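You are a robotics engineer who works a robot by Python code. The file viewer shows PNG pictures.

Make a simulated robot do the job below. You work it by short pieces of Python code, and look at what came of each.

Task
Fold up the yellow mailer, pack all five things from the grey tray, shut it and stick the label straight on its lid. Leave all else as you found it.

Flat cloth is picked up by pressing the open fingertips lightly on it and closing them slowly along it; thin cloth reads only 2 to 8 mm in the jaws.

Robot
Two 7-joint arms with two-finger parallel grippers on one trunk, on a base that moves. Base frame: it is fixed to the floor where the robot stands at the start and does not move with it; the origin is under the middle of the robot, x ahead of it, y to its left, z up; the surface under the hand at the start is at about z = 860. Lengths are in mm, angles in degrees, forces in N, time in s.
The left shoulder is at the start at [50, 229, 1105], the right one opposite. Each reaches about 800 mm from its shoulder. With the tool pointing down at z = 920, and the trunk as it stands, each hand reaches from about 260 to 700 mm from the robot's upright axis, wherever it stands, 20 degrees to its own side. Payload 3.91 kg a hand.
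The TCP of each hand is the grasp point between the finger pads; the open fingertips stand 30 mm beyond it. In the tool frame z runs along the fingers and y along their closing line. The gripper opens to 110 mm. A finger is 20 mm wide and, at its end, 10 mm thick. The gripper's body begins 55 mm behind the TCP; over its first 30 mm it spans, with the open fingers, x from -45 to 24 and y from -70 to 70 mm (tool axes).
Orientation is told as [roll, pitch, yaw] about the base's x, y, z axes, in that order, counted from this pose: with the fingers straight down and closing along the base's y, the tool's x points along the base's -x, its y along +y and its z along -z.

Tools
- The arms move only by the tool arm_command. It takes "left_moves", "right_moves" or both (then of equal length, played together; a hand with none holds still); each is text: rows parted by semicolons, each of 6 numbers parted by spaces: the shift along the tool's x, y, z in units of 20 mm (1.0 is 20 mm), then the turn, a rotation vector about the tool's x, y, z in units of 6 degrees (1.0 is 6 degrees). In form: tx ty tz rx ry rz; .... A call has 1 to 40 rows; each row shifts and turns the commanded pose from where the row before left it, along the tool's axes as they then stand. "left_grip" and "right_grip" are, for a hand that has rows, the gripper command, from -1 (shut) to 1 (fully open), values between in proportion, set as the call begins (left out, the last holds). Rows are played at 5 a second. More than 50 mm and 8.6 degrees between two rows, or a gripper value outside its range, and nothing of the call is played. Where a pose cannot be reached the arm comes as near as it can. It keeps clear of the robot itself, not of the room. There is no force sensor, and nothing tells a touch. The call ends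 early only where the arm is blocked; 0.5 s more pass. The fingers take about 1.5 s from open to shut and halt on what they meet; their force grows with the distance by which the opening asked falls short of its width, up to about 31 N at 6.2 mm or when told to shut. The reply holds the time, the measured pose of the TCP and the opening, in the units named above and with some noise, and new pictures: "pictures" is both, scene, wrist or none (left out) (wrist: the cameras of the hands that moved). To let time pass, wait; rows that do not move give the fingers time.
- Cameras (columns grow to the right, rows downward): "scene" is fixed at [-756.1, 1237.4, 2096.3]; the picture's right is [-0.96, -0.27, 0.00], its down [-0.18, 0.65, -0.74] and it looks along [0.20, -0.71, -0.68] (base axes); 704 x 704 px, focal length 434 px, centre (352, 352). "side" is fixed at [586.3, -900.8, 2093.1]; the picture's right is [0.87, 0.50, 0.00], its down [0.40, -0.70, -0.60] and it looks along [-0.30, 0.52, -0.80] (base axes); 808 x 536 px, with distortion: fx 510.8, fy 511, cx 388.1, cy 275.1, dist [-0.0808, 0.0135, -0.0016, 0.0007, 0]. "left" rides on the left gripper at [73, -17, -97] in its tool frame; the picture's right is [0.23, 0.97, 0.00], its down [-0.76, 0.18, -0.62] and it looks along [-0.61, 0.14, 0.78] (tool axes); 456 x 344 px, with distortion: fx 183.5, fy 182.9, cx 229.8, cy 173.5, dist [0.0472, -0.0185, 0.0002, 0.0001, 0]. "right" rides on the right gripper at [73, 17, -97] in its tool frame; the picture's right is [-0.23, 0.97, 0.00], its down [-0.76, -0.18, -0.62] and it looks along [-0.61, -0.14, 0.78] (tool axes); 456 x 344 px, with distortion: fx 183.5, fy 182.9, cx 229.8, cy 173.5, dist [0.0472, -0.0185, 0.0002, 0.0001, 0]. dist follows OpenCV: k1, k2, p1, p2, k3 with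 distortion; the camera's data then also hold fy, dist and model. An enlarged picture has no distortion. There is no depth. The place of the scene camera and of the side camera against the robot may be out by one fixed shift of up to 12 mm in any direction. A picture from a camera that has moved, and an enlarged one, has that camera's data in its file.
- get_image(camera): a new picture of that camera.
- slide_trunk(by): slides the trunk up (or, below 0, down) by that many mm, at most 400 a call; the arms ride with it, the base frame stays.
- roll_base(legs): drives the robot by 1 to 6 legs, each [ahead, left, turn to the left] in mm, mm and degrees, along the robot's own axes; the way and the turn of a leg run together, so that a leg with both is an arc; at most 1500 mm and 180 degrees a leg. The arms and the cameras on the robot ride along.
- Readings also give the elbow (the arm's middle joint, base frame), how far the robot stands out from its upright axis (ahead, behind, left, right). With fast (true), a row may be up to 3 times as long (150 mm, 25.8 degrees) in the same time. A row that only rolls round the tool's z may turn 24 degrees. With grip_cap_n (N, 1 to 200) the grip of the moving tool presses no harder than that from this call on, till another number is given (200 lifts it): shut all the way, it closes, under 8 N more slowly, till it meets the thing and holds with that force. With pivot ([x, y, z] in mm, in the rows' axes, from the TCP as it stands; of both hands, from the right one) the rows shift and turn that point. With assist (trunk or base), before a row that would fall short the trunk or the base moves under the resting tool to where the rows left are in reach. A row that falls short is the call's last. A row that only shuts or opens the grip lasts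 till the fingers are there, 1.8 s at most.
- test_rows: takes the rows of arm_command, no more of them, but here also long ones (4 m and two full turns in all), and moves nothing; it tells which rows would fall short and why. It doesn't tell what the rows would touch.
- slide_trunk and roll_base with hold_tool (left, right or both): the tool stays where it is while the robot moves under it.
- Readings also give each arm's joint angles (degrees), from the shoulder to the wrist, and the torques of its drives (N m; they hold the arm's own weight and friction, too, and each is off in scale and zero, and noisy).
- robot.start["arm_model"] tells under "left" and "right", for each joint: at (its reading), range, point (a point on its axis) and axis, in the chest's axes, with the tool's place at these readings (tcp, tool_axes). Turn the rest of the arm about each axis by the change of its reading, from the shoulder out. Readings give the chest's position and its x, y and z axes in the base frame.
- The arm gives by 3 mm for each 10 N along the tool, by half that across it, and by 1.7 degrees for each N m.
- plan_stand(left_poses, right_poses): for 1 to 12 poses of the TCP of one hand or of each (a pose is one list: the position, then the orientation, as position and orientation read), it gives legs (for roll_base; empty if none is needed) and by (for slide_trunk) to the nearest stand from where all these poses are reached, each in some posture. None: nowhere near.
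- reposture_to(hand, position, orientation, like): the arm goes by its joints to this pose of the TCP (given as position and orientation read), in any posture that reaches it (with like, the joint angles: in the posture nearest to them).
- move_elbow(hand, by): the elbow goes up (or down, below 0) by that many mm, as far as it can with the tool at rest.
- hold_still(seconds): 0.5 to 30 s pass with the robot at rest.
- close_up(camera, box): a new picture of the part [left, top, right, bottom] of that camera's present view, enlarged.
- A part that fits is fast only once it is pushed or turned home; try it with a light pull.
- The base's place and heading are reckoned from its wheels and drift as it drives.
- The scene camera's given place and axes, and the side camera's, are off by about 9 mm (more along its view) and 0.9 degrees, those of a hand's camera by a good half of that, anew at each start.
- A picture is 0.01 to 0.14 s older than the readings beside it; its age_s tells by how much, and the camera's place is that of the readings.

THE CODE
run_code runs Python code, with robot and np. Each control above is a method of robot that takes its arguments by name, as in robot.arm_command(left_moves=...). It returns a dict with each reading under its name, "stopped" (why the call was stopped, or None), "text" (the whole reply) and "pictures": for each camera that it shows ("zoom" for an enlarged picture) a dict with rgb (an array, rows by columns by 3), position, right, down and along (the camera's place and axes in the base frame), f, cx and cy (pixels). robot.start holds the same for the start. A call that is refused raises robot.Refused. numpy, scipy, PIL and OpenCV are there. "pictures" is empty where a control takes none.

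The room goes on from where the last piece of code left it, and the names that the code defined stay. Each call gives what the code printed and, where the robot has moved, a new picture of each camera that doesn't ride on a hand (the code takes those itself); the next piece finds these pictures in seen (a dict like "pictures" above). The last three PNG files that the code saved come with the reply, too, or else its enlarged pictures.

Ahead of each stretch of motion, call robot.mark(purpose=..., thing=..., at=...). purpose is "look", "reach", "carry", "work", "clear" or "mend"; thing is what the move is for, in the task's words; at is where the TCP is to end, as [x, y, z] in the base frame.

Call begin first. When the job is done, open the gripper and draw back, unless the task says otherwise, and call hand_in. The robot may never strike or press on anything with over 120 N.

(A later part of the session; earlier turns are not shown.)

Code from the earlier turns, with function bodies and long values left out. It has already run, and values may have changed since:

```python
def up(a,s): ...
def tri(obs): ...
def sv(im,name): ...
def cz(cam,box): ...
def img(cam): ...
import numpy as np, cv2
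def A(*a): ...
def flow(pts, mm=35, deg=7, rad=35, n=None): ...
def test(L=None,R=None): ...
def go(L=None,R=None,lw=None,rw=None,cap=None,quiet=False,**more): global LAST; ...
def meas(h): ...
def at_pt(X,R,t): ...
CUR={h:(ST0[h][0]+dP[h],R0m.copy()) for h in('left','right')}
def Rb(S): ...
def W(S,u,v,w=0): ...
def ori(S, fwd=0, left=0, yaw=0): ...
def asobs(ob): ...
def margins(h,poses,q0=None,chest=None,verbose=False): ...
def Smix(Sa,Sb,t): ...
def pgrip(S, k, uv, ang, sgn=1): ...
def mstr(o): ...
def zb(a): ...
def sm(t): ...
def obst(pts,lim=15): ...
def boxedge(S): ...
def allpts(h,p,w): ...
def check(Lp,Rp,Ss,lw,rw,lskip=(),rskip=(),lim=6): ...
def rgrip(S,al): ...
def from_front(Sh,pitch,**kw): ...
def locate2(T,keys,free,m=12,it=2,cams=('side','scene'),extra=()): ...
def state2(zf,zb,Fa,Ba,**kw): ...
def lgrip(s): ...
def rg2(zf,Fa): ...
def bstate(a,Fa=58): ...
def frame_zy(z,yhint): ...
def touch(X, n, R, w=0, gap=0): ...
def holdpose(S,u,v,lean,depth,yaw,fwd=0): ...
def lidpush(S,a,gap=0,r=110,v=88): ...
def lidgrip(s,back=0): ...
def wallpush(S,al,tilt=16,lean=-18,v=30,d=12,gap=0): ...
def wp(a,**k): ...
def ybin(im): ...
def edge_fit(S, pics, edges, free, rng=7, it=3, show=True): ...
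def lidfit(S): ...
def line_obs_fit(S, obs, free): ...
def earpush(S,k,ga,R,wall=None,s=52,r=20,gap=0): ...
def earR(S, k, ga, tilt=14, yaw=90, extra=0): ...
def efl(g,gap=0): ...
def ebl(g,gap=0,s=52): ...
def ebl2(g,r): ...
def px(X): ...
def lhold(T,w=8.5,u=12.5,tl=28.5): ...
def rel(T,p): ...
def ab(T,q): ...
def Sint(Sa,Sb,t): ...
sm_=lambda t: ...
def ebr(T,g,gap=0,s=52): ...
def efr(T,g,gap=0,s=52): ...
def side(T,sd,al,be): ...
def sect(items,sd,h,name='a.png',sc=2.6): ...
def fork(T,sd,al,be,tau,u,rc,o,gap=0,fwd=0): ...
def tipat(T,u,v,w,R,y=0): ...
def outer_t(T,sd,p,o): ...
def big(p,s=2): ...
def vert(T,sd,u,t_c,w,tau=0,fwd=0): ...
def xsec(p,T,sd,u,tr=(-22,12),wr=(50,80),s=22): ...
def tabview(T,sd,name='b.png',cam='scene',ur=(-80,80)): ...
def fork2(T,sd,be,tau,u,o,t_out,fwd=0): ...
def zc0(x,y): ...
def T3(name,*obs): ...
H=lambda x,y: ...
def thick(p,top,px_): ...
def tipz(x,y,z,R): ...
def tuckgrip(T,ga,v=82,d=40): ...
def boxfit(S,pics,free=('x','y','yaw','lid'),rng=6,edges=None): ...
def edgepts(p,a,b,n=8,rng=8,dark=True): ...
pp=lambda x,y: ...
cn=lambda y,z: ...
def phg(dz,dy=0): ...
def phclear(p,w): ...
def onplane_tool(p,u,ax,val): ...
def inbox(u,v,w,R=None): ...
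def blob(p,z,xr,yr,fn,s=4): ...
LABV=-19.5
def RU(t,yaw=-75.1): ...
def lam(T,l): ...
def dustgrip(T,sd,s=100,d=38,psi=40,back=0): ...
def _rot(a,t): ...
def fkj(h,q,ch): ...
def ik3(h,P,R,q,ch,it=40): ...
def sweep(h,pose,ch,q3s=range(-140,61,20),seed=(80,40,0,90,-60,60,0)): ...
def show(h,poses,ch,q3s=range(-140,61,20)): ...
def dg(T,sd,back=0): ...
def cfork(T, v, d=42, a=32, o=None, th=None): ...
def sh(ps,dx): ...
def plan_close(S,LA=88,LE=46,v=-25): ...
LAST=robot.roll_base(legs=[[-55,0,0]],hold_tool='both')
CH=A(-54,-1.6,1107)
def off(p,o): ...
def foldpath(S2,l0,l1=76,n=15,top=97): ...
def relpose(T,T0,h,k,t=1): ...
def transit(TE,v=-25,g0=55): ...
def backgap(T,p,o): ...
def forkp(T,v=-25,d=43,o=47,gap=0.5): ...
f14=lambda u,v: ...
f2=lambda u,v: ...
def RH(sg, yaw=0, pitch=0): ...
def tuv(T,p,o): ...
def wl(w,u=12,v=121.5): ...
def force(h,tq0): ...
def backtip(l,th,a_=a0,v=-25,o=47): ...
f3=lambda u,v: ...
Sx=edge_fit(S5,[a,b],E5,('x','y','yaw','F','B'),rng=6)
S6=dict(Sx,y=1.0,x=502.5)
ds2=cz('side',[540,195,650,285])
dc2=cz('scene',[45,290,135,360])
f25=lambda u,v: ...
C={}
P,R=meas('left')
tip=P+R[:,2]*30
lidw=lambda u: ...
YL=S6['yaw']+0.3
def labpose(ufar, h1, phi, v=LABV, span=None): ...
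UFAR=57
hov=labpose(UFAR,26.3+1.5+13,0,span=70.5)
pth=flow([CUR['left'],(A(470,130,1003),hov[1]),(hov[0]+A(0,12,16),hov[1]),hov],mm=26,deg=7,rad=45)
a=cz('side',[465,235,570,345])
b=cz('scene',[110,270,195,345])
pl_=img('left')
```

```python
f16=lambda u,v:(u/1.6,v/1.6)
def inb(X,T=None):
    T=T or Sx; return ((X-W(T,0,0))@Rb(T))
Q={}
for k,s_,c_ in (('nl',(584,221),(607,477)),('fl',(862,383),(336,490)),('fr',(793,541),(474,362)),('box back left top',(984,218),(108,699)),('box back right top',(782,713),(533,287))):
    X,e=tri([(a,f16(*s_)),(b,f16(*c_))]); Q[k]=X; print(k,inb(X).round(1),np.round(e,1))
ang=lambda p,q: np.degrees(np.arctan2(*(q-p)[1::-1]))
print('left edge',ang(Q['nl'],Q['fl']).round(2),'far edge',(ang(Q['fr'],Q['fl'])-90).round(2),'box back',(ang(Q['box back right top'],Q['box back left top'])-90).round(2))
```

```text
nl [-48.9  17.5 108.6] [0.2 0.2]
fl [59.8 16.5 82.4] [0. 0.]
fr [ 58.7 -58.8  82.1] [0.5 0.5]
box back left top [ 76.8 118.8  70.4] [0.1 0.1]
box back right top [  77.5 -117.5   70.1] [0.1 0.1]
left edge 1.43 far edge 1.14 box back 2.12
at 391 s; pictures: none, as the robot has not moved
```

```python
YL=S6['yaw']+1.0
OFL=Rb(S6)@A(1.7,-1.7,0)+A(0,0,1.1)
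pth=[labpose(UFAR,34,0,span=70.5),labpose(UFAR,27.5,0,span=70.5),labpose(UFAR,22,3),labpose(UFAR,16.5,6.5),labpose(UFAR,11,10),labpose(UFAR,6.8,13)]
pth=[off(p,OFL) for p in pth]
check([(pth[-1][0]+OFL,pth[-1][1])],None,S6,1,47,lim=6)
go(L=pth)
a=cz('side',[465,235,570,345]); b=cz('scene',[110,270,195,345]); sv(up(a['rgb'],1.6),'/tmp/a.png'); sv(up(b['rgb'],1.6),'/tmp/b.png')
pl_=cz('left',[140,20,320,220]); sv(up(pl_['rgb'],2.5),'/tmp/c.png')
P,R=meas('left'); print(inb(P+R@A(0,0,30),S6).round(1),inb(P+R@A(0,-10,30),S6).round(1))
```

```text
0 [('l', [('f-', 'F', 5.5), ('f-', 'lid', -0.2), ('f-', 'tuck', 4.4)], [])]
left at [435.  -22.2 947. ] [ 77.1  -0.1 -87.1] off [ 1.4 -2.  -1.3] [-0.1 -0.1 -0. ] w 0.4 q [ 31   2 -59 110 -40 -86 -34] tq [11.67, -4.96, 1.75, 6.93, -1.09, 0.83, 0.03]
right at [ 457.9 -153.3 1015.5] [  9.6  -0.2 -87.6] off [ 0.5 -2.7 -1.1] [-0.2  0.4  0.5] w 46.3 q [ 126   30 -123   94  -67   71  -40] tq [12.39, -1.33, 5.37, -3.59, -0.15, -0.13, 0.05]
t 392.9 chest [-54.1, -0.0, 1107.4]
[-39.  -20.4  78.2] [-41.2 -20.5  68.5]
at 393 s; pictures: scene, side, a.png, b.png, c.png
```

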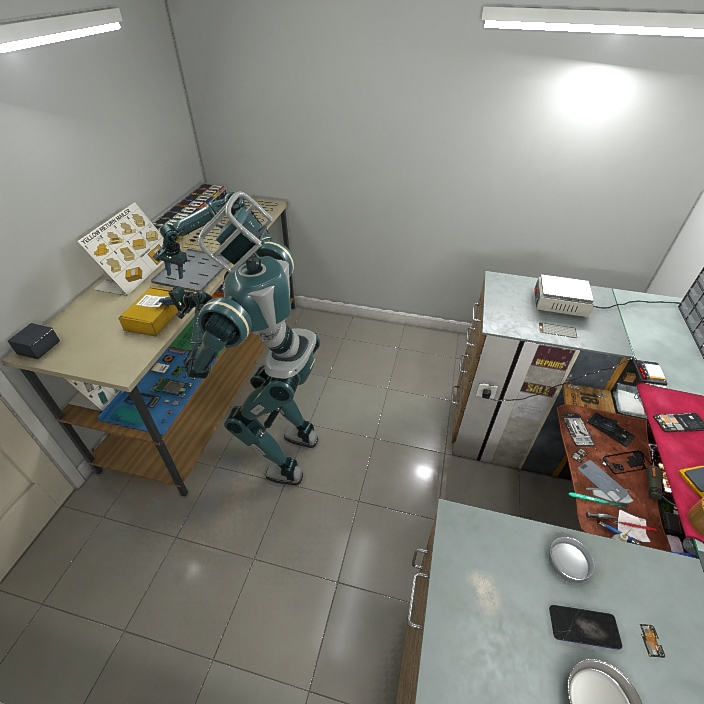

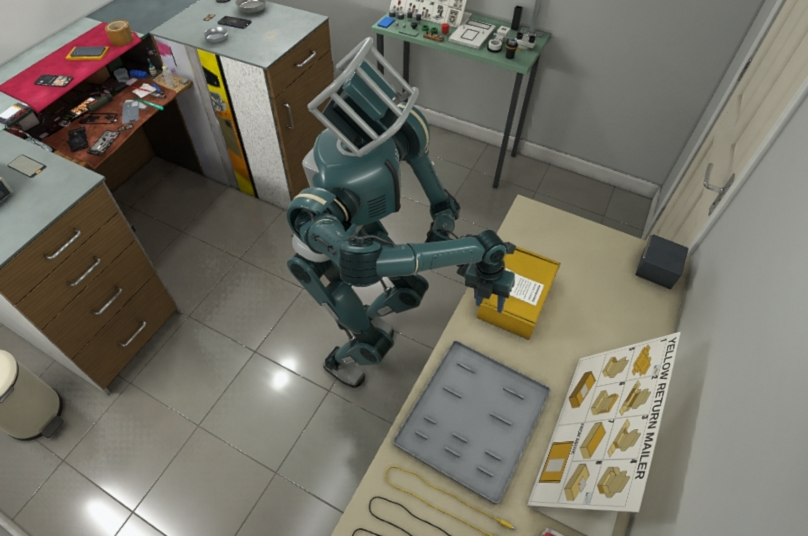

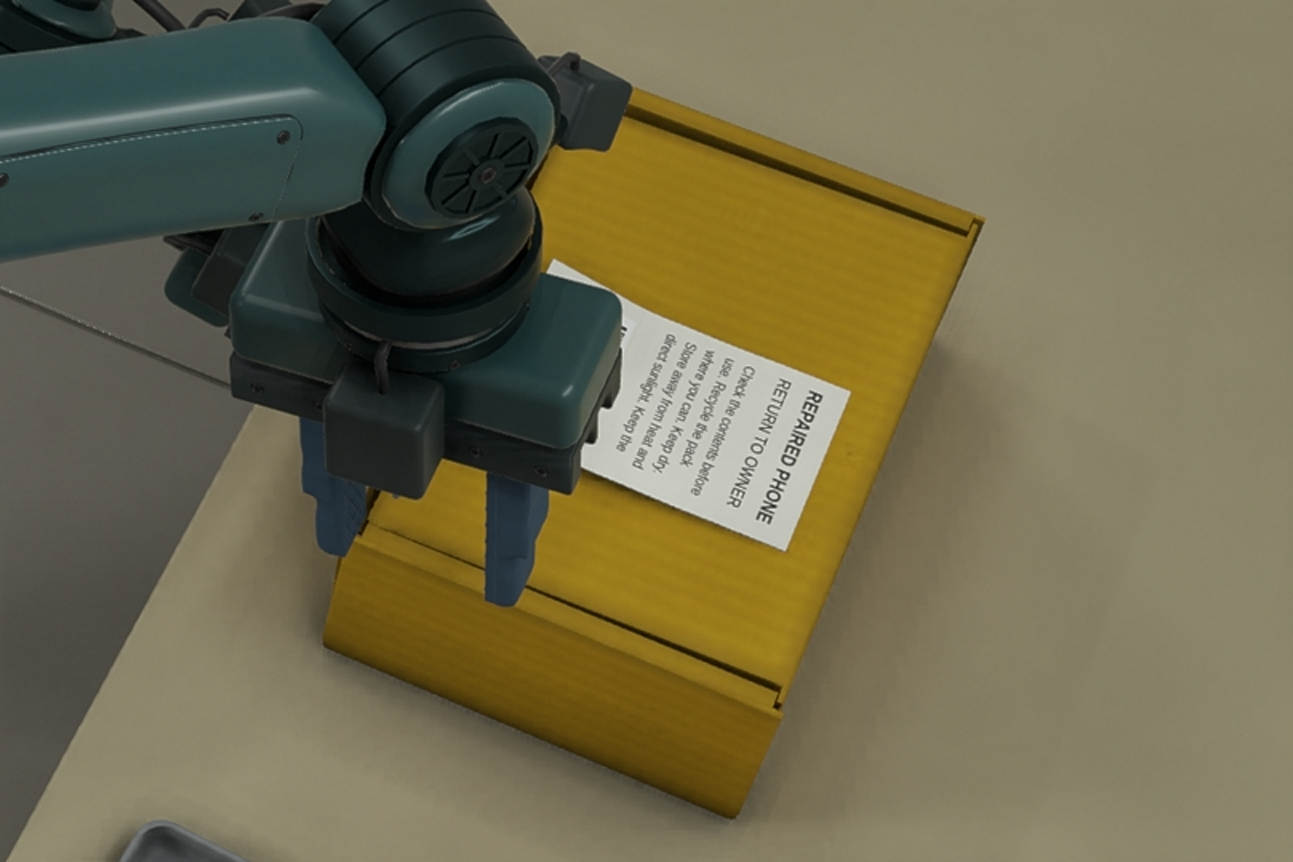

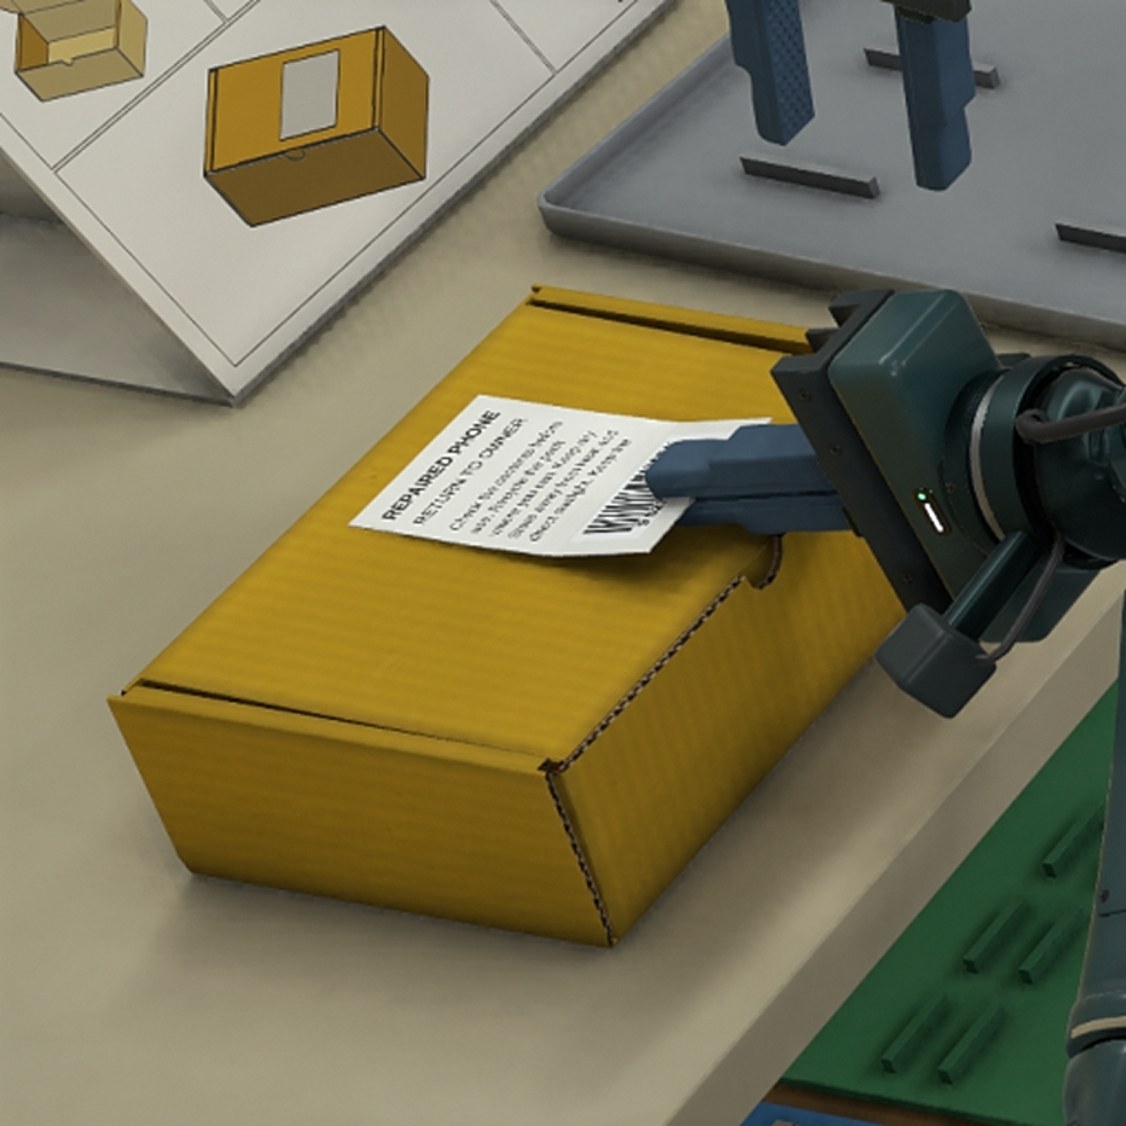

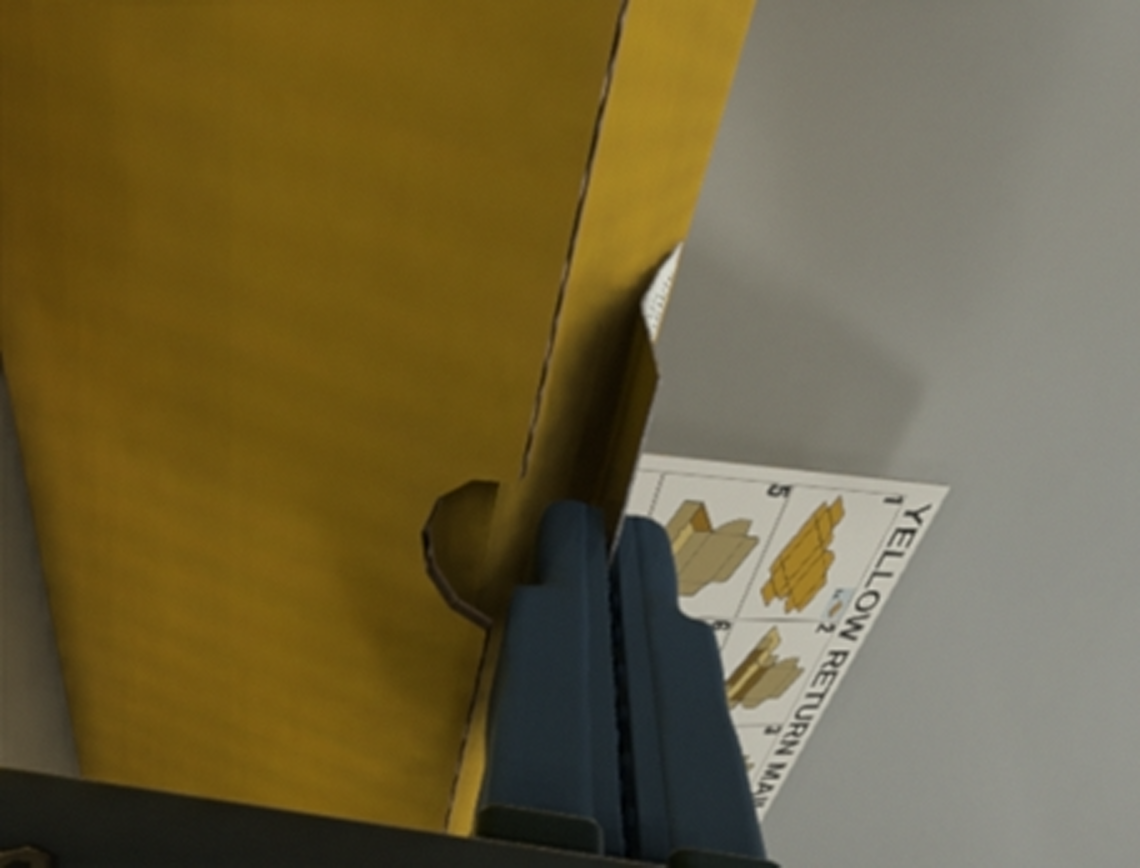

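```python
for k,s_,c_ in (('nl',(553,259),(649,553)),('fl',(851,392),(350,525)),('fr',(786,551),(478,394))):
    X,e=tri([(a,f16(*s_)),(b,f16(*c_))]); Q[k]=X; print(k,inb(X).round(1),np.round(e,1))
print('left edge',ang(Q['nl'],Q['fl']).round(2),'far edge',(ang(Q['fr'],Q['fl'])-90).round(2),'box',Sx['yaw'])
OR=A(-0.5,-3,0.5)
Rv=ori(S6,6,0,-90)
def dab(u,dw,v=LABV,R=Rv): return off(at_pt(W(S6,u,v,lidw(u)+0.5+dw),R,(0,0,30)),OR)
pR=flow([CUR['right'],dab(20,48,-60),dab(39,22),dab(39,4)],mm=30,deg=6,rad=25)+[dab(39,-3),dab(39,-9)]
check(None,pR[:-2],S6,1,4,lskip=('lid','F','tuck'),lim=3); test(R=pR); print(mstr(margins('right',pR[-3:],chest=CH)))
```

```text
nl [-55.5  18.9  80.5] [0.3 0.3]
fl [57.2 19.7 71. ] [0.4 0.4]
fr [ 58.3 -55.5  71.3] [0. 0.]
left edge 2.34 far edge 2.77 box 1.9470886133604355
6 [('r', [('f-', 'lid', 2.2)], [])]
every row is in reach
0/j2:22 0/j2:22 0/j2:22 | [ 107.   -1. -119.   51.  -62.   75.  -47.]
at 393 s; pictures: scene, side
```

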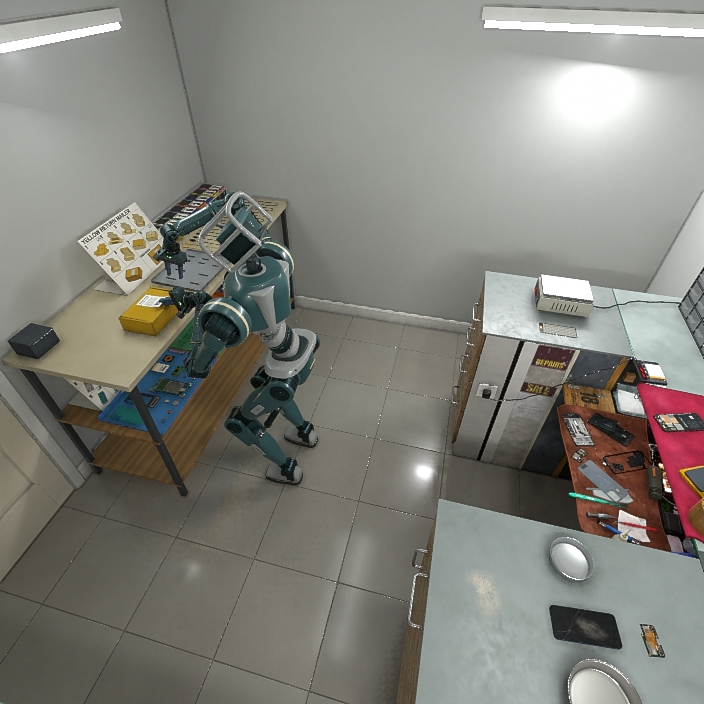

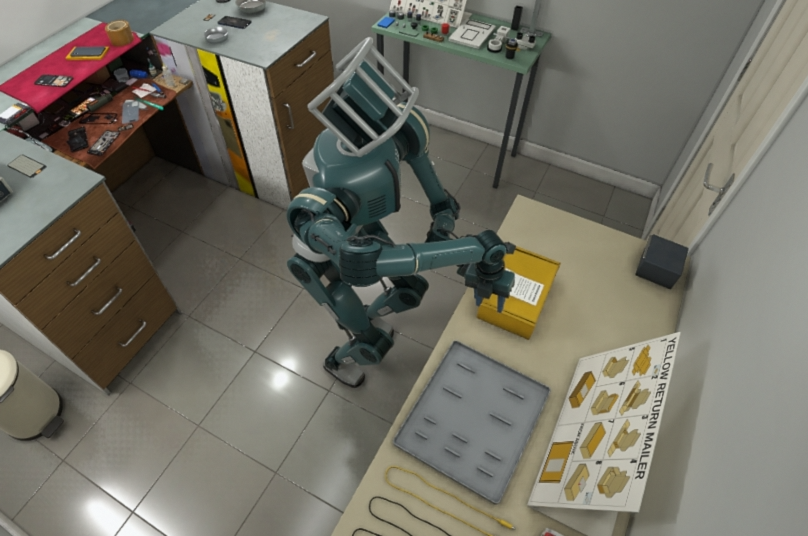

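```python
Rv=ori(S6,1.5,0,-90)
def dab(u,dw,v=-18.7): return off(at_pt(W(S6,u,v,lidw(u)+0.5+dw),Rv,(0,0,30)),OR)
pR=flow([CUR['right'],dab(20,48,-60),dab(39,22),dab(39,5)],mm=30,deg=6,rad=25)+[dab(39,-2),dab(39,-8)]
test(R=pR); tqr=np.array(LAST['right_joint torques'])
robot.mark(purpose='work',thing='label',at=list(map(float,dab(39,0)[0])))
go(R=pR,rw=3)
P,R=meas('right'); print(inb(P+R@A(0,0,30),S6).round(1))
b=cz('scene',[110,270,195,345]); sv(up(b['rgb'],1.6),'/tmp/b.png')
sv(up(img('right')['rgb'],2.4),'/tmp/a.png'); pl_=cz('left',[140,20,320,220]); sv(up(pl_['rgb'],2.5),'/tmp/c.png')
```

```text
every row is in reach
left at [433.6 -20.6 947.8] [ 77.4  -0.1 -87.2] off [ 0.  -0.4 -0.5] [-0.1 -0.4 -0.1] w 0.4 q [ 31   2 -59 110 -39 -85 -34] tq [11.22, -4.96, 1.82, 8.06, -1.24, 0.38, 0.04]
right at [540.1 -16.8 963.9] [  1.9   0.1 -88. ] off [-1.7 -3.4  9.6] [ 0.1 -0.4  0.1] w 5.4 q [ 105   -3 -117   43  -60   82  -52] tq [6.67, -0.15, 0.75, -0.41, 0.12, -0.38, 0.05]
t 395.3 chest [-56.2, 0.1, 1106.6]
[ 38.  -19.   71.8]
at 395 s; pictures: scene, side, b.png, a.png, c.png
```

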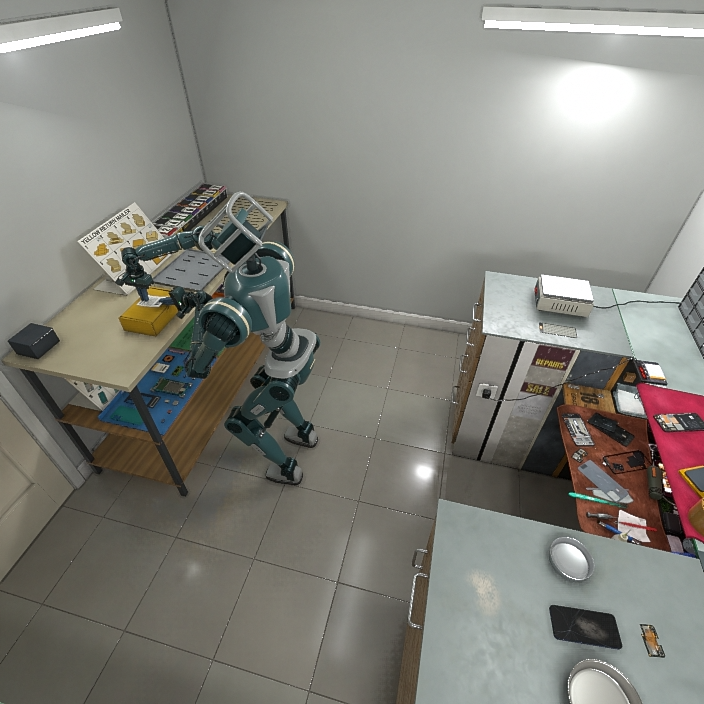

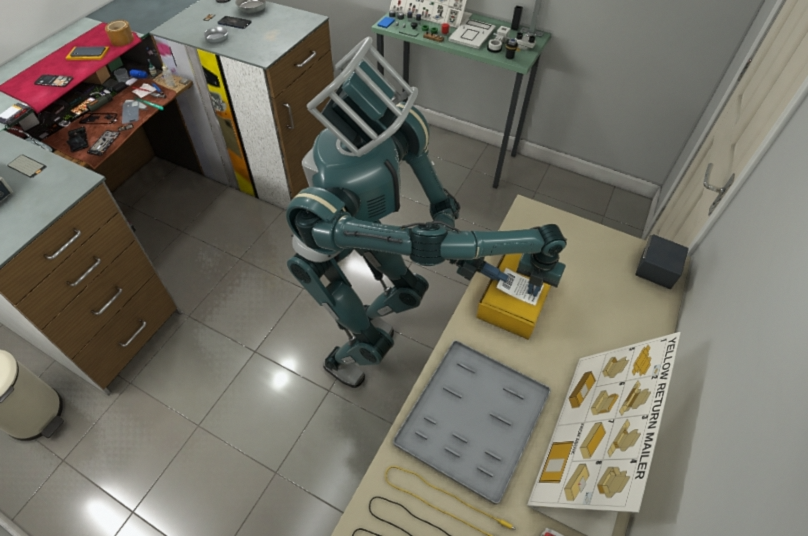

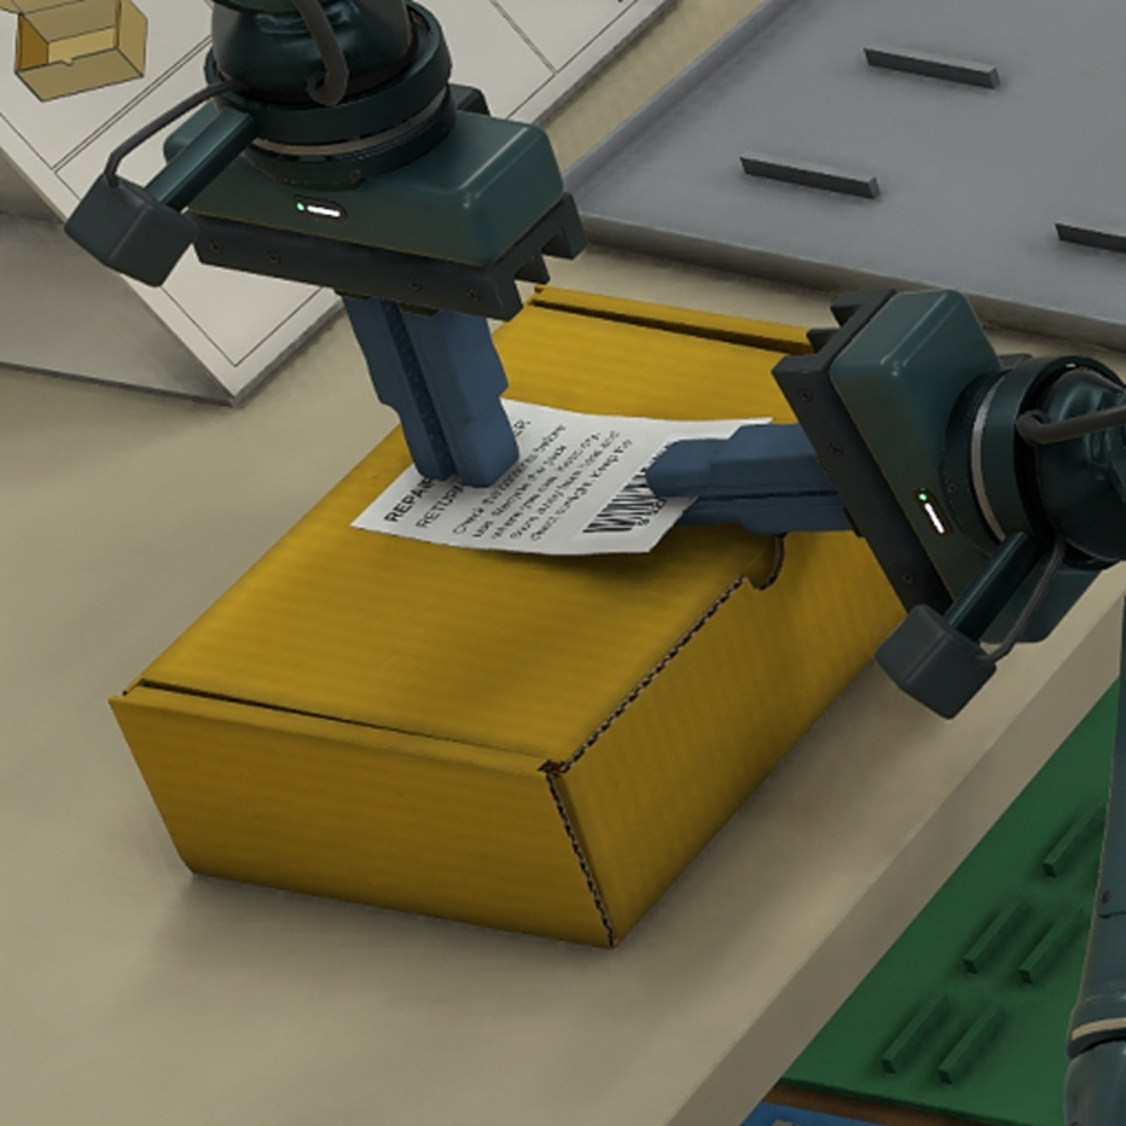

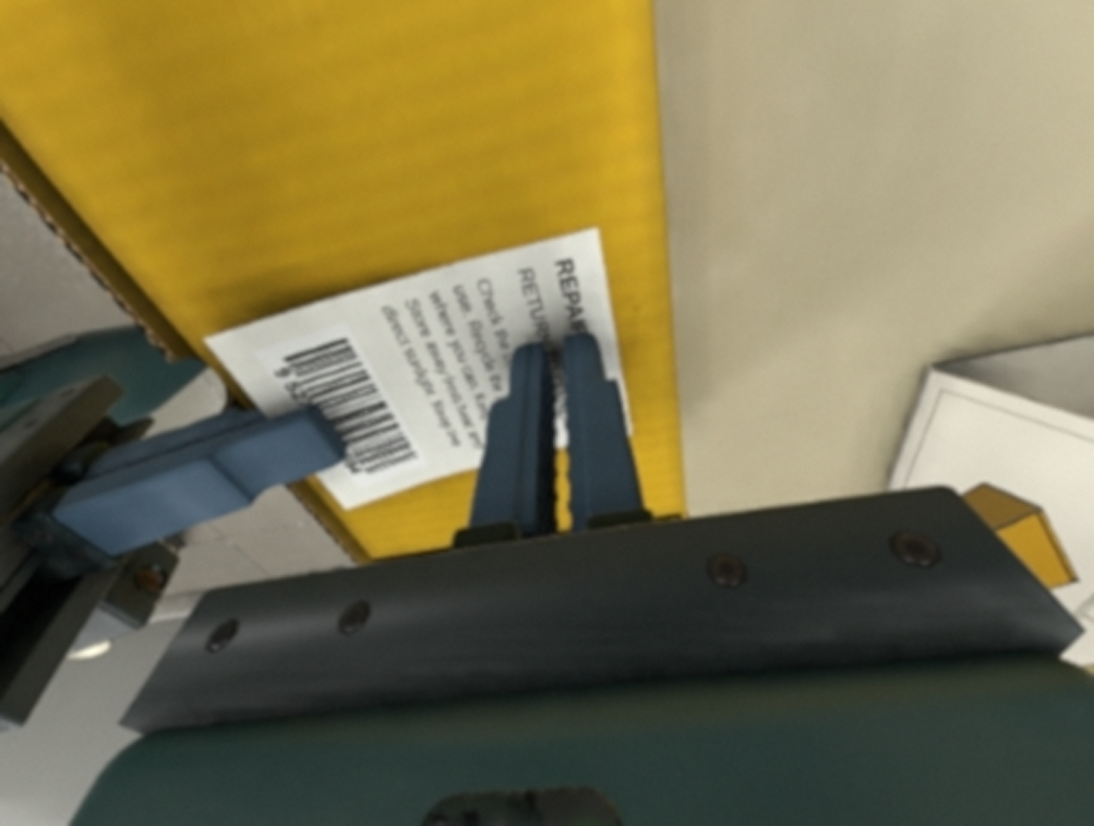

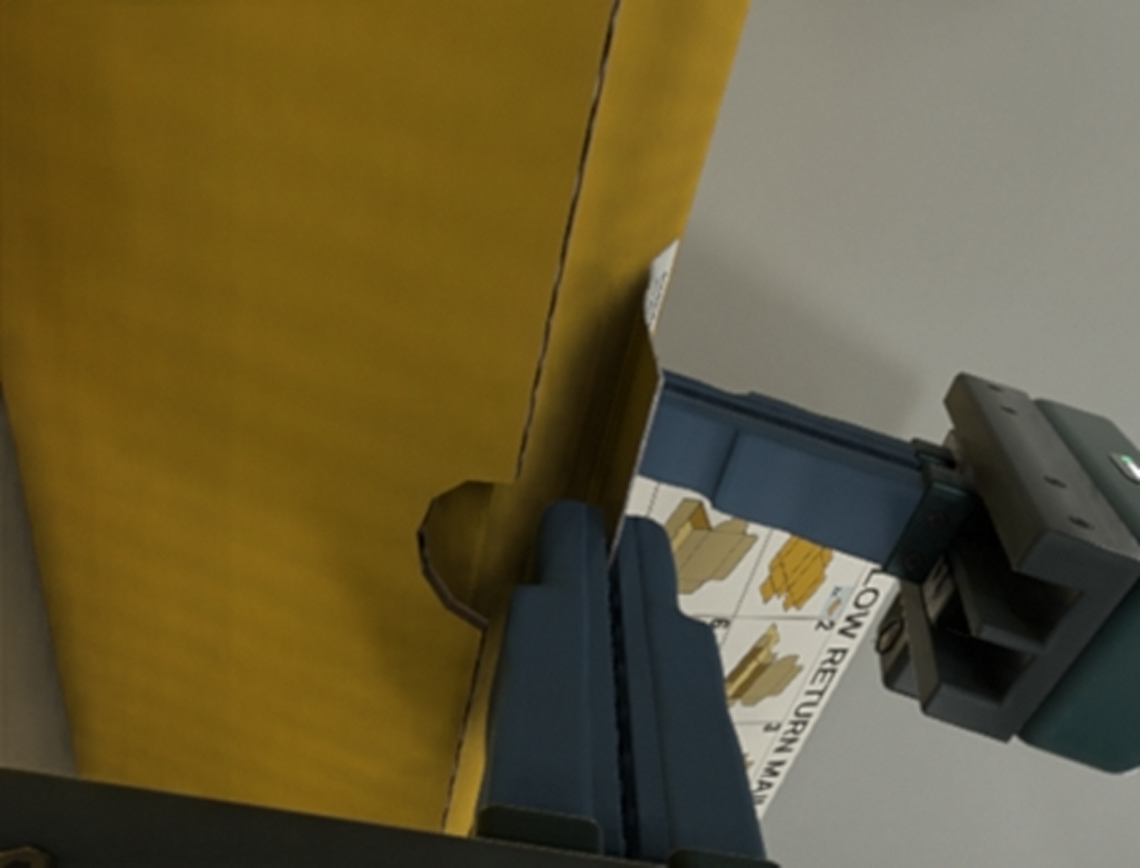

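```python
P,R=CUR['left']; upv=R[:,1]*np.sign(R[2,1])
p1=(P+upv*4.5,R); outs=[p1,(p1[0]-R[:,2]*9+A(0,0,-1),R),(p1[0]-R[:,2]*20+A(0,0,-2),R),(p1[0]-R[:,2]*36+A(0,0,-1),R)]
test(L=outs)
robot.mark(purpose='clear',thing='label',at=list(map(float,outs[-1][0])))
go(L=outs,lw=9)
b=cz('scene',[110,270,195,345]); sv(up(b['rgb'],1.6),'/tmp/b.png')
sv(up(img('right')['rgb'],2.4),'/tmp/a.png'); pl_=cz('left',[140,20,320,220]); sv(up(pl_['rgb'],2.5),'/tmp/c.png')
```

```text
every row is in reach
left at [401.5 -22.5 959.7] [ 76.9  -0.1 -87.2] off [ 1.9 -0.6 -0.1] [-0.1  0.1 -0.1] w 8.8 q [ 29   1 -62 116 -42 -90 -36] tq [9.76, -4.24, 1.79, 7.28, -1.18, 0.68, 0.0]
right at [540.1 -16.8 963.9] [  1.9   0.1 -88. ] off [-1.7 -3.4  9.6] [ 0.1 -0.4  0.1] w 5.3 q [ 105   -3 -117   43  -60   82  -52] tq [6.72, -0.63, 0.85, -0.53, 0.17, -0.32, 0.03]
t 397.3 chest [-56.4, 0.2, 1106.5]
at 397 s; pictures: scene, side, b.png, a.png, c.png
```

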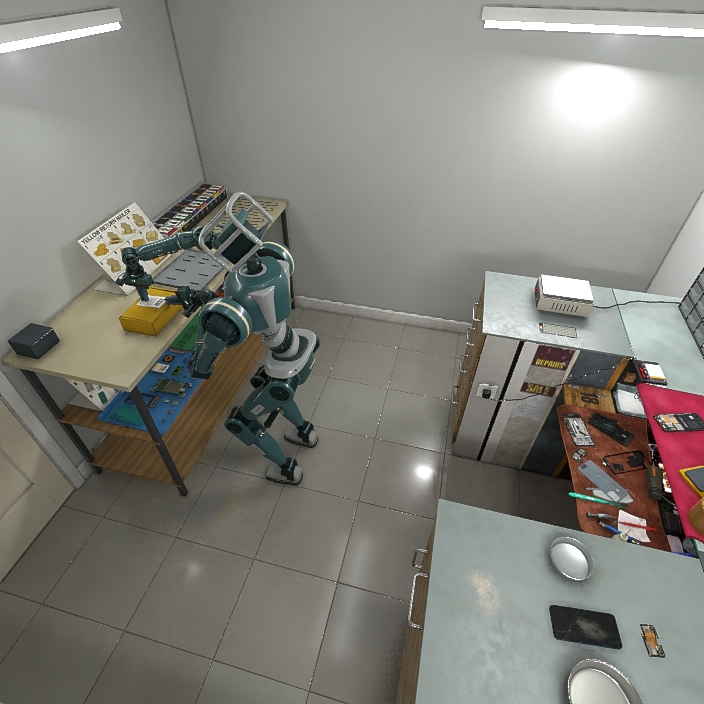

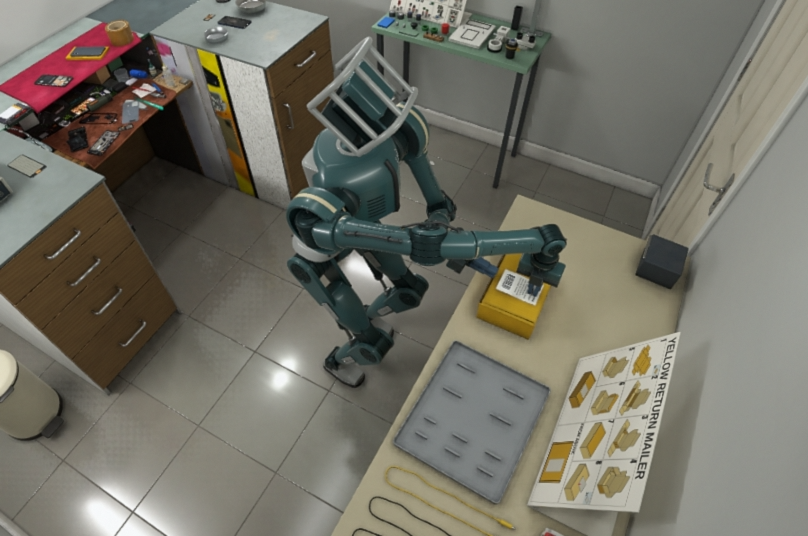

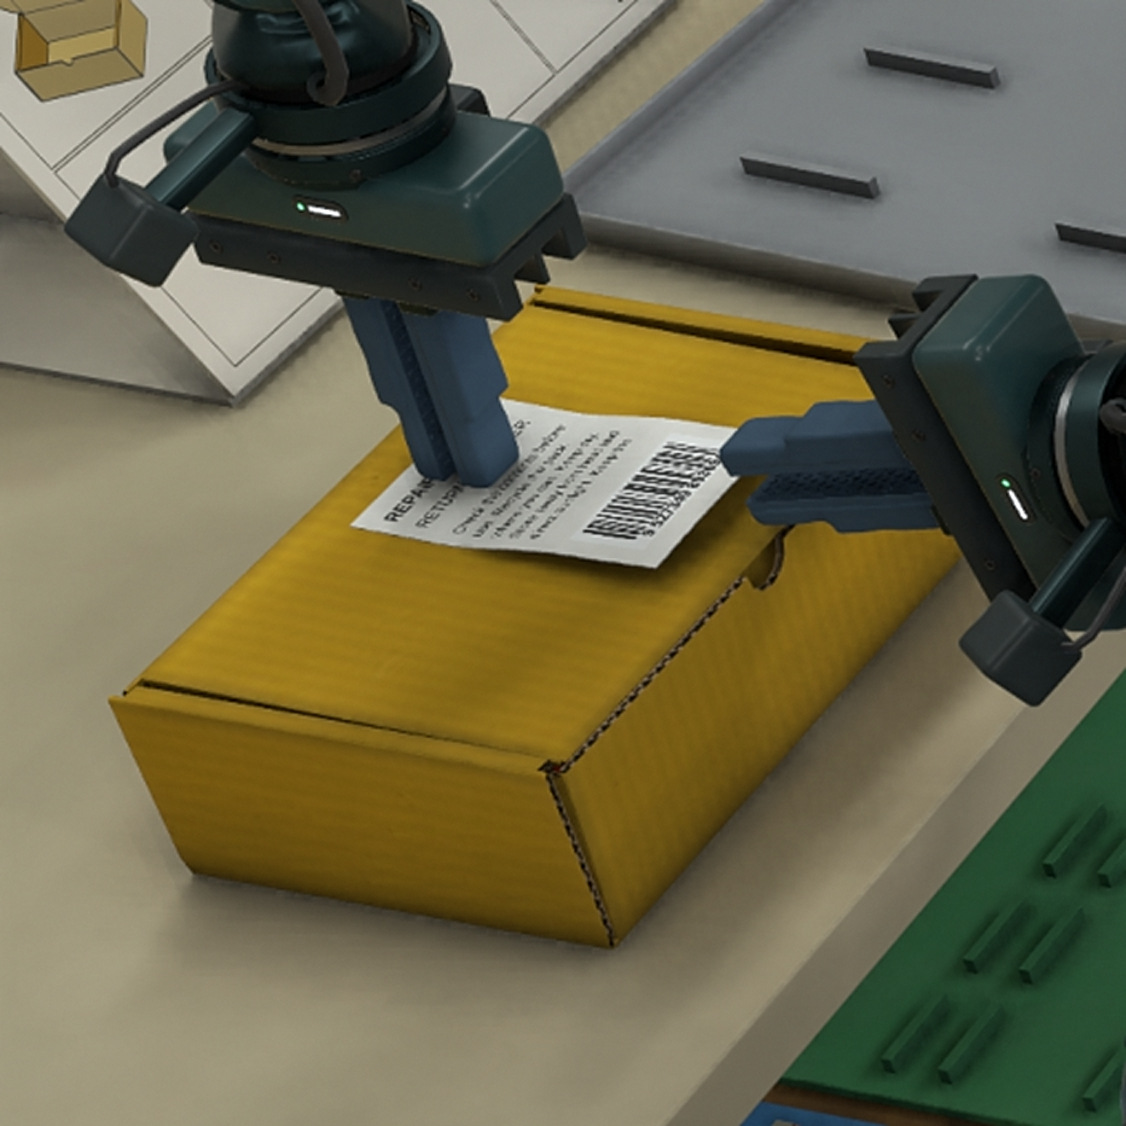

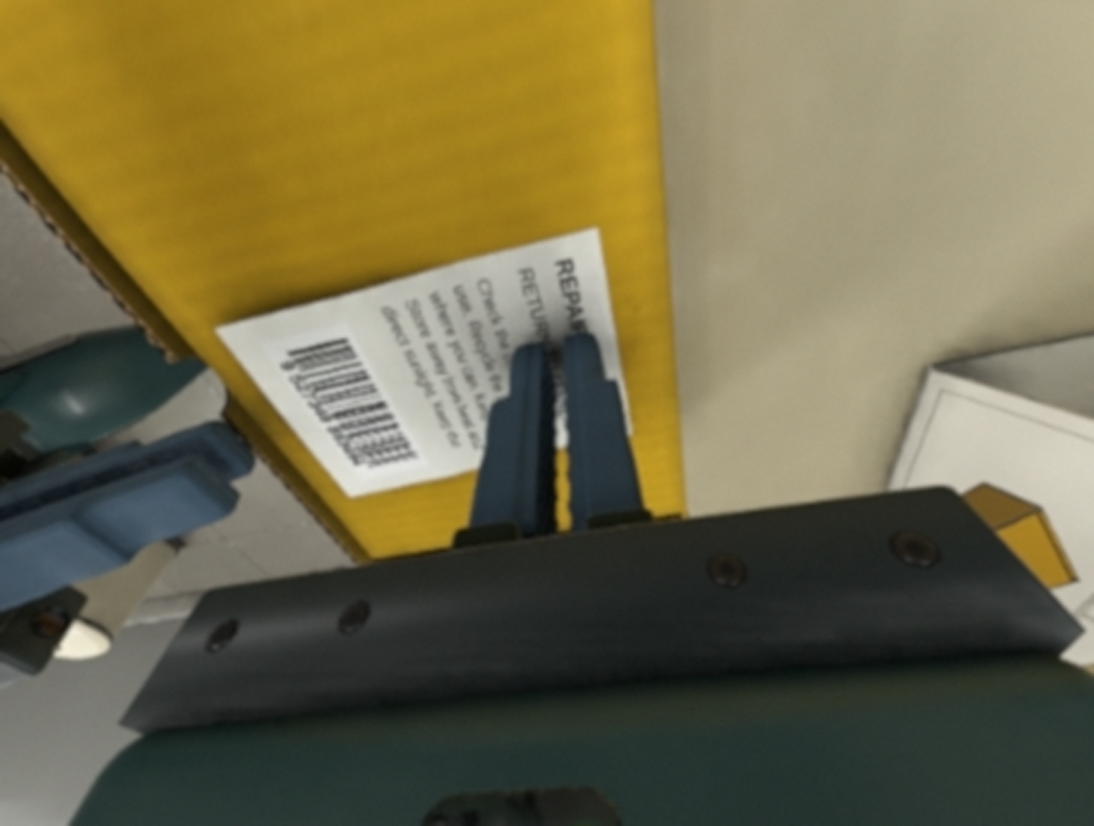

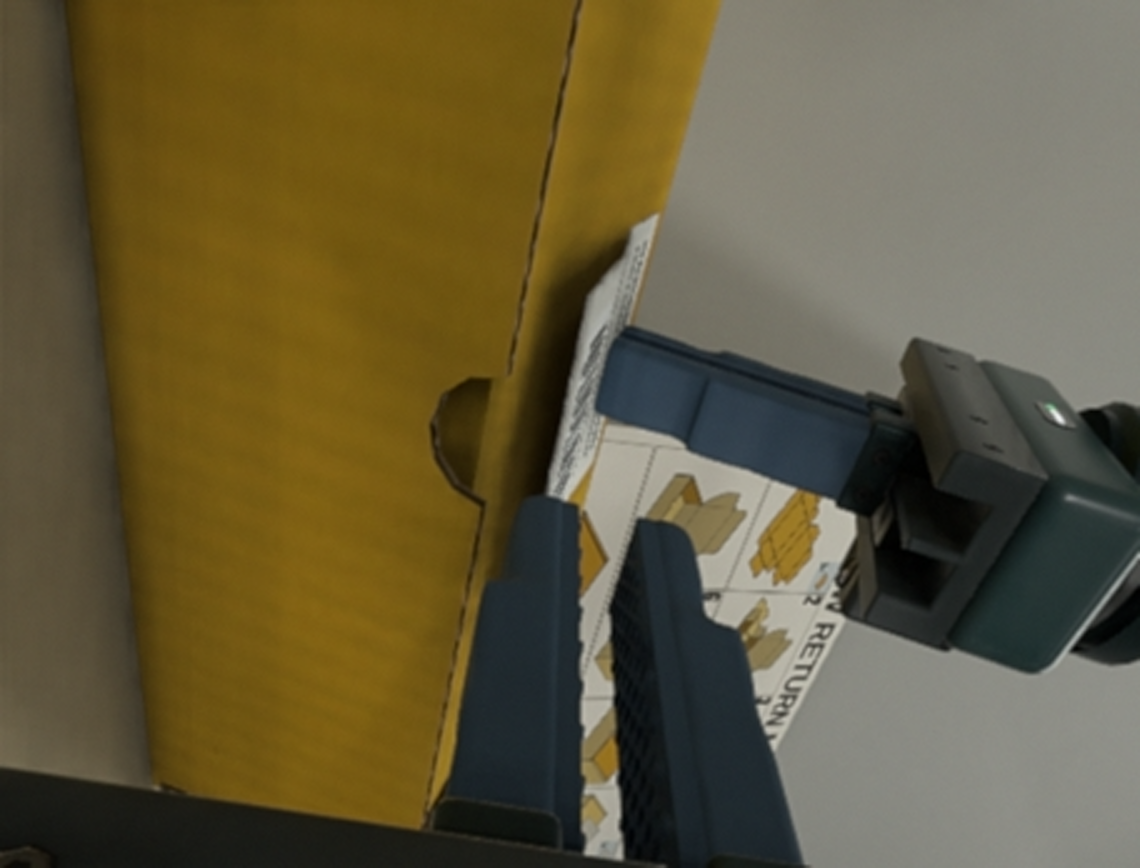

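```python
OR=A(-1.2,-3.2,0.5)
def press(u,v=-18.7): return [dab(u,12,v),dab(u,3,v),dab(u,-6,v),dab(u,-6,v),dab(u,-6,v)]
pR=[dab(39,4),dab(32,15),dab(12,17)]+press(0)+[dab(0,4),dab(-7,15),dab(-26,17)]+press(-38)
P,R=CUR['left']; endL=(A(385,150,1015),RH(1,-12,18))
pL=flow([CUR['left'],(P+A(-12,10,30),R),(A(385,90,1010),RH(1,-6,16)),endL],mm=18,deg=5,rad=25); print(len(pL),len(pR))
check(pL,pR,S6,40,5,rskip=('lid',),lim=4); test(pL,pR)
robot.mark(purpose='work',thing='label',at=list(map(float,dab(-38,0)[0])))
go(pL,pR,lw=9)
P,R=meas('right'); print(inb(P+R@A(0,0,30),S6).round(1))
b=cz('scene',[110,270,195,345]); sv(up(b['rgb'],1.6),'/tmp/b.png')
sv(up(img('right')['rgb'],2.4),'/tmp/a.png'); sv(up(img('left')['rgb'],2.5),'/tmp/c.png')
```

```text
11 16
3 [('hands', 21)]
left hand would fall short: row 11 (row 11: joint 4 at its end (1 is at the shoulder); short by 18.0 mm and 2.0 degrees; the last pose is in reach with the trunk moved by 50.0 mm; with assist the robot looks for a place from which the rows are in reach)
left at [ 389.1  131.3 1012.6] [  72.4   -0.1 -100.1] off [  4.1 -18.7  -2.4] [-0.2 -0.4  1.9] w 8.8 q [ 26  28 -34 144   0 -85 -51] tq [9.71, 1.4, 2.24, 4.67, -0.93, 0.97, 0.03]
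right at [474.3 -21.7 977.2] [  1.5   0.  -87.8] off [ 8.7 -5.9 22.5] [-0.   0.   0.3] w 3.7 q [ 114    7 -118   70  -59   76  -38] tq [13.82, 0.68, 4.94, -3.8, 0.08, 0.07, -0.02]
t 400.1 chest [-54.7, -1.1, 1106.6]
[-28.2 -21.7  85.1]
at 400 s; pictures: scene, side, b.png, a.png, c.png
```

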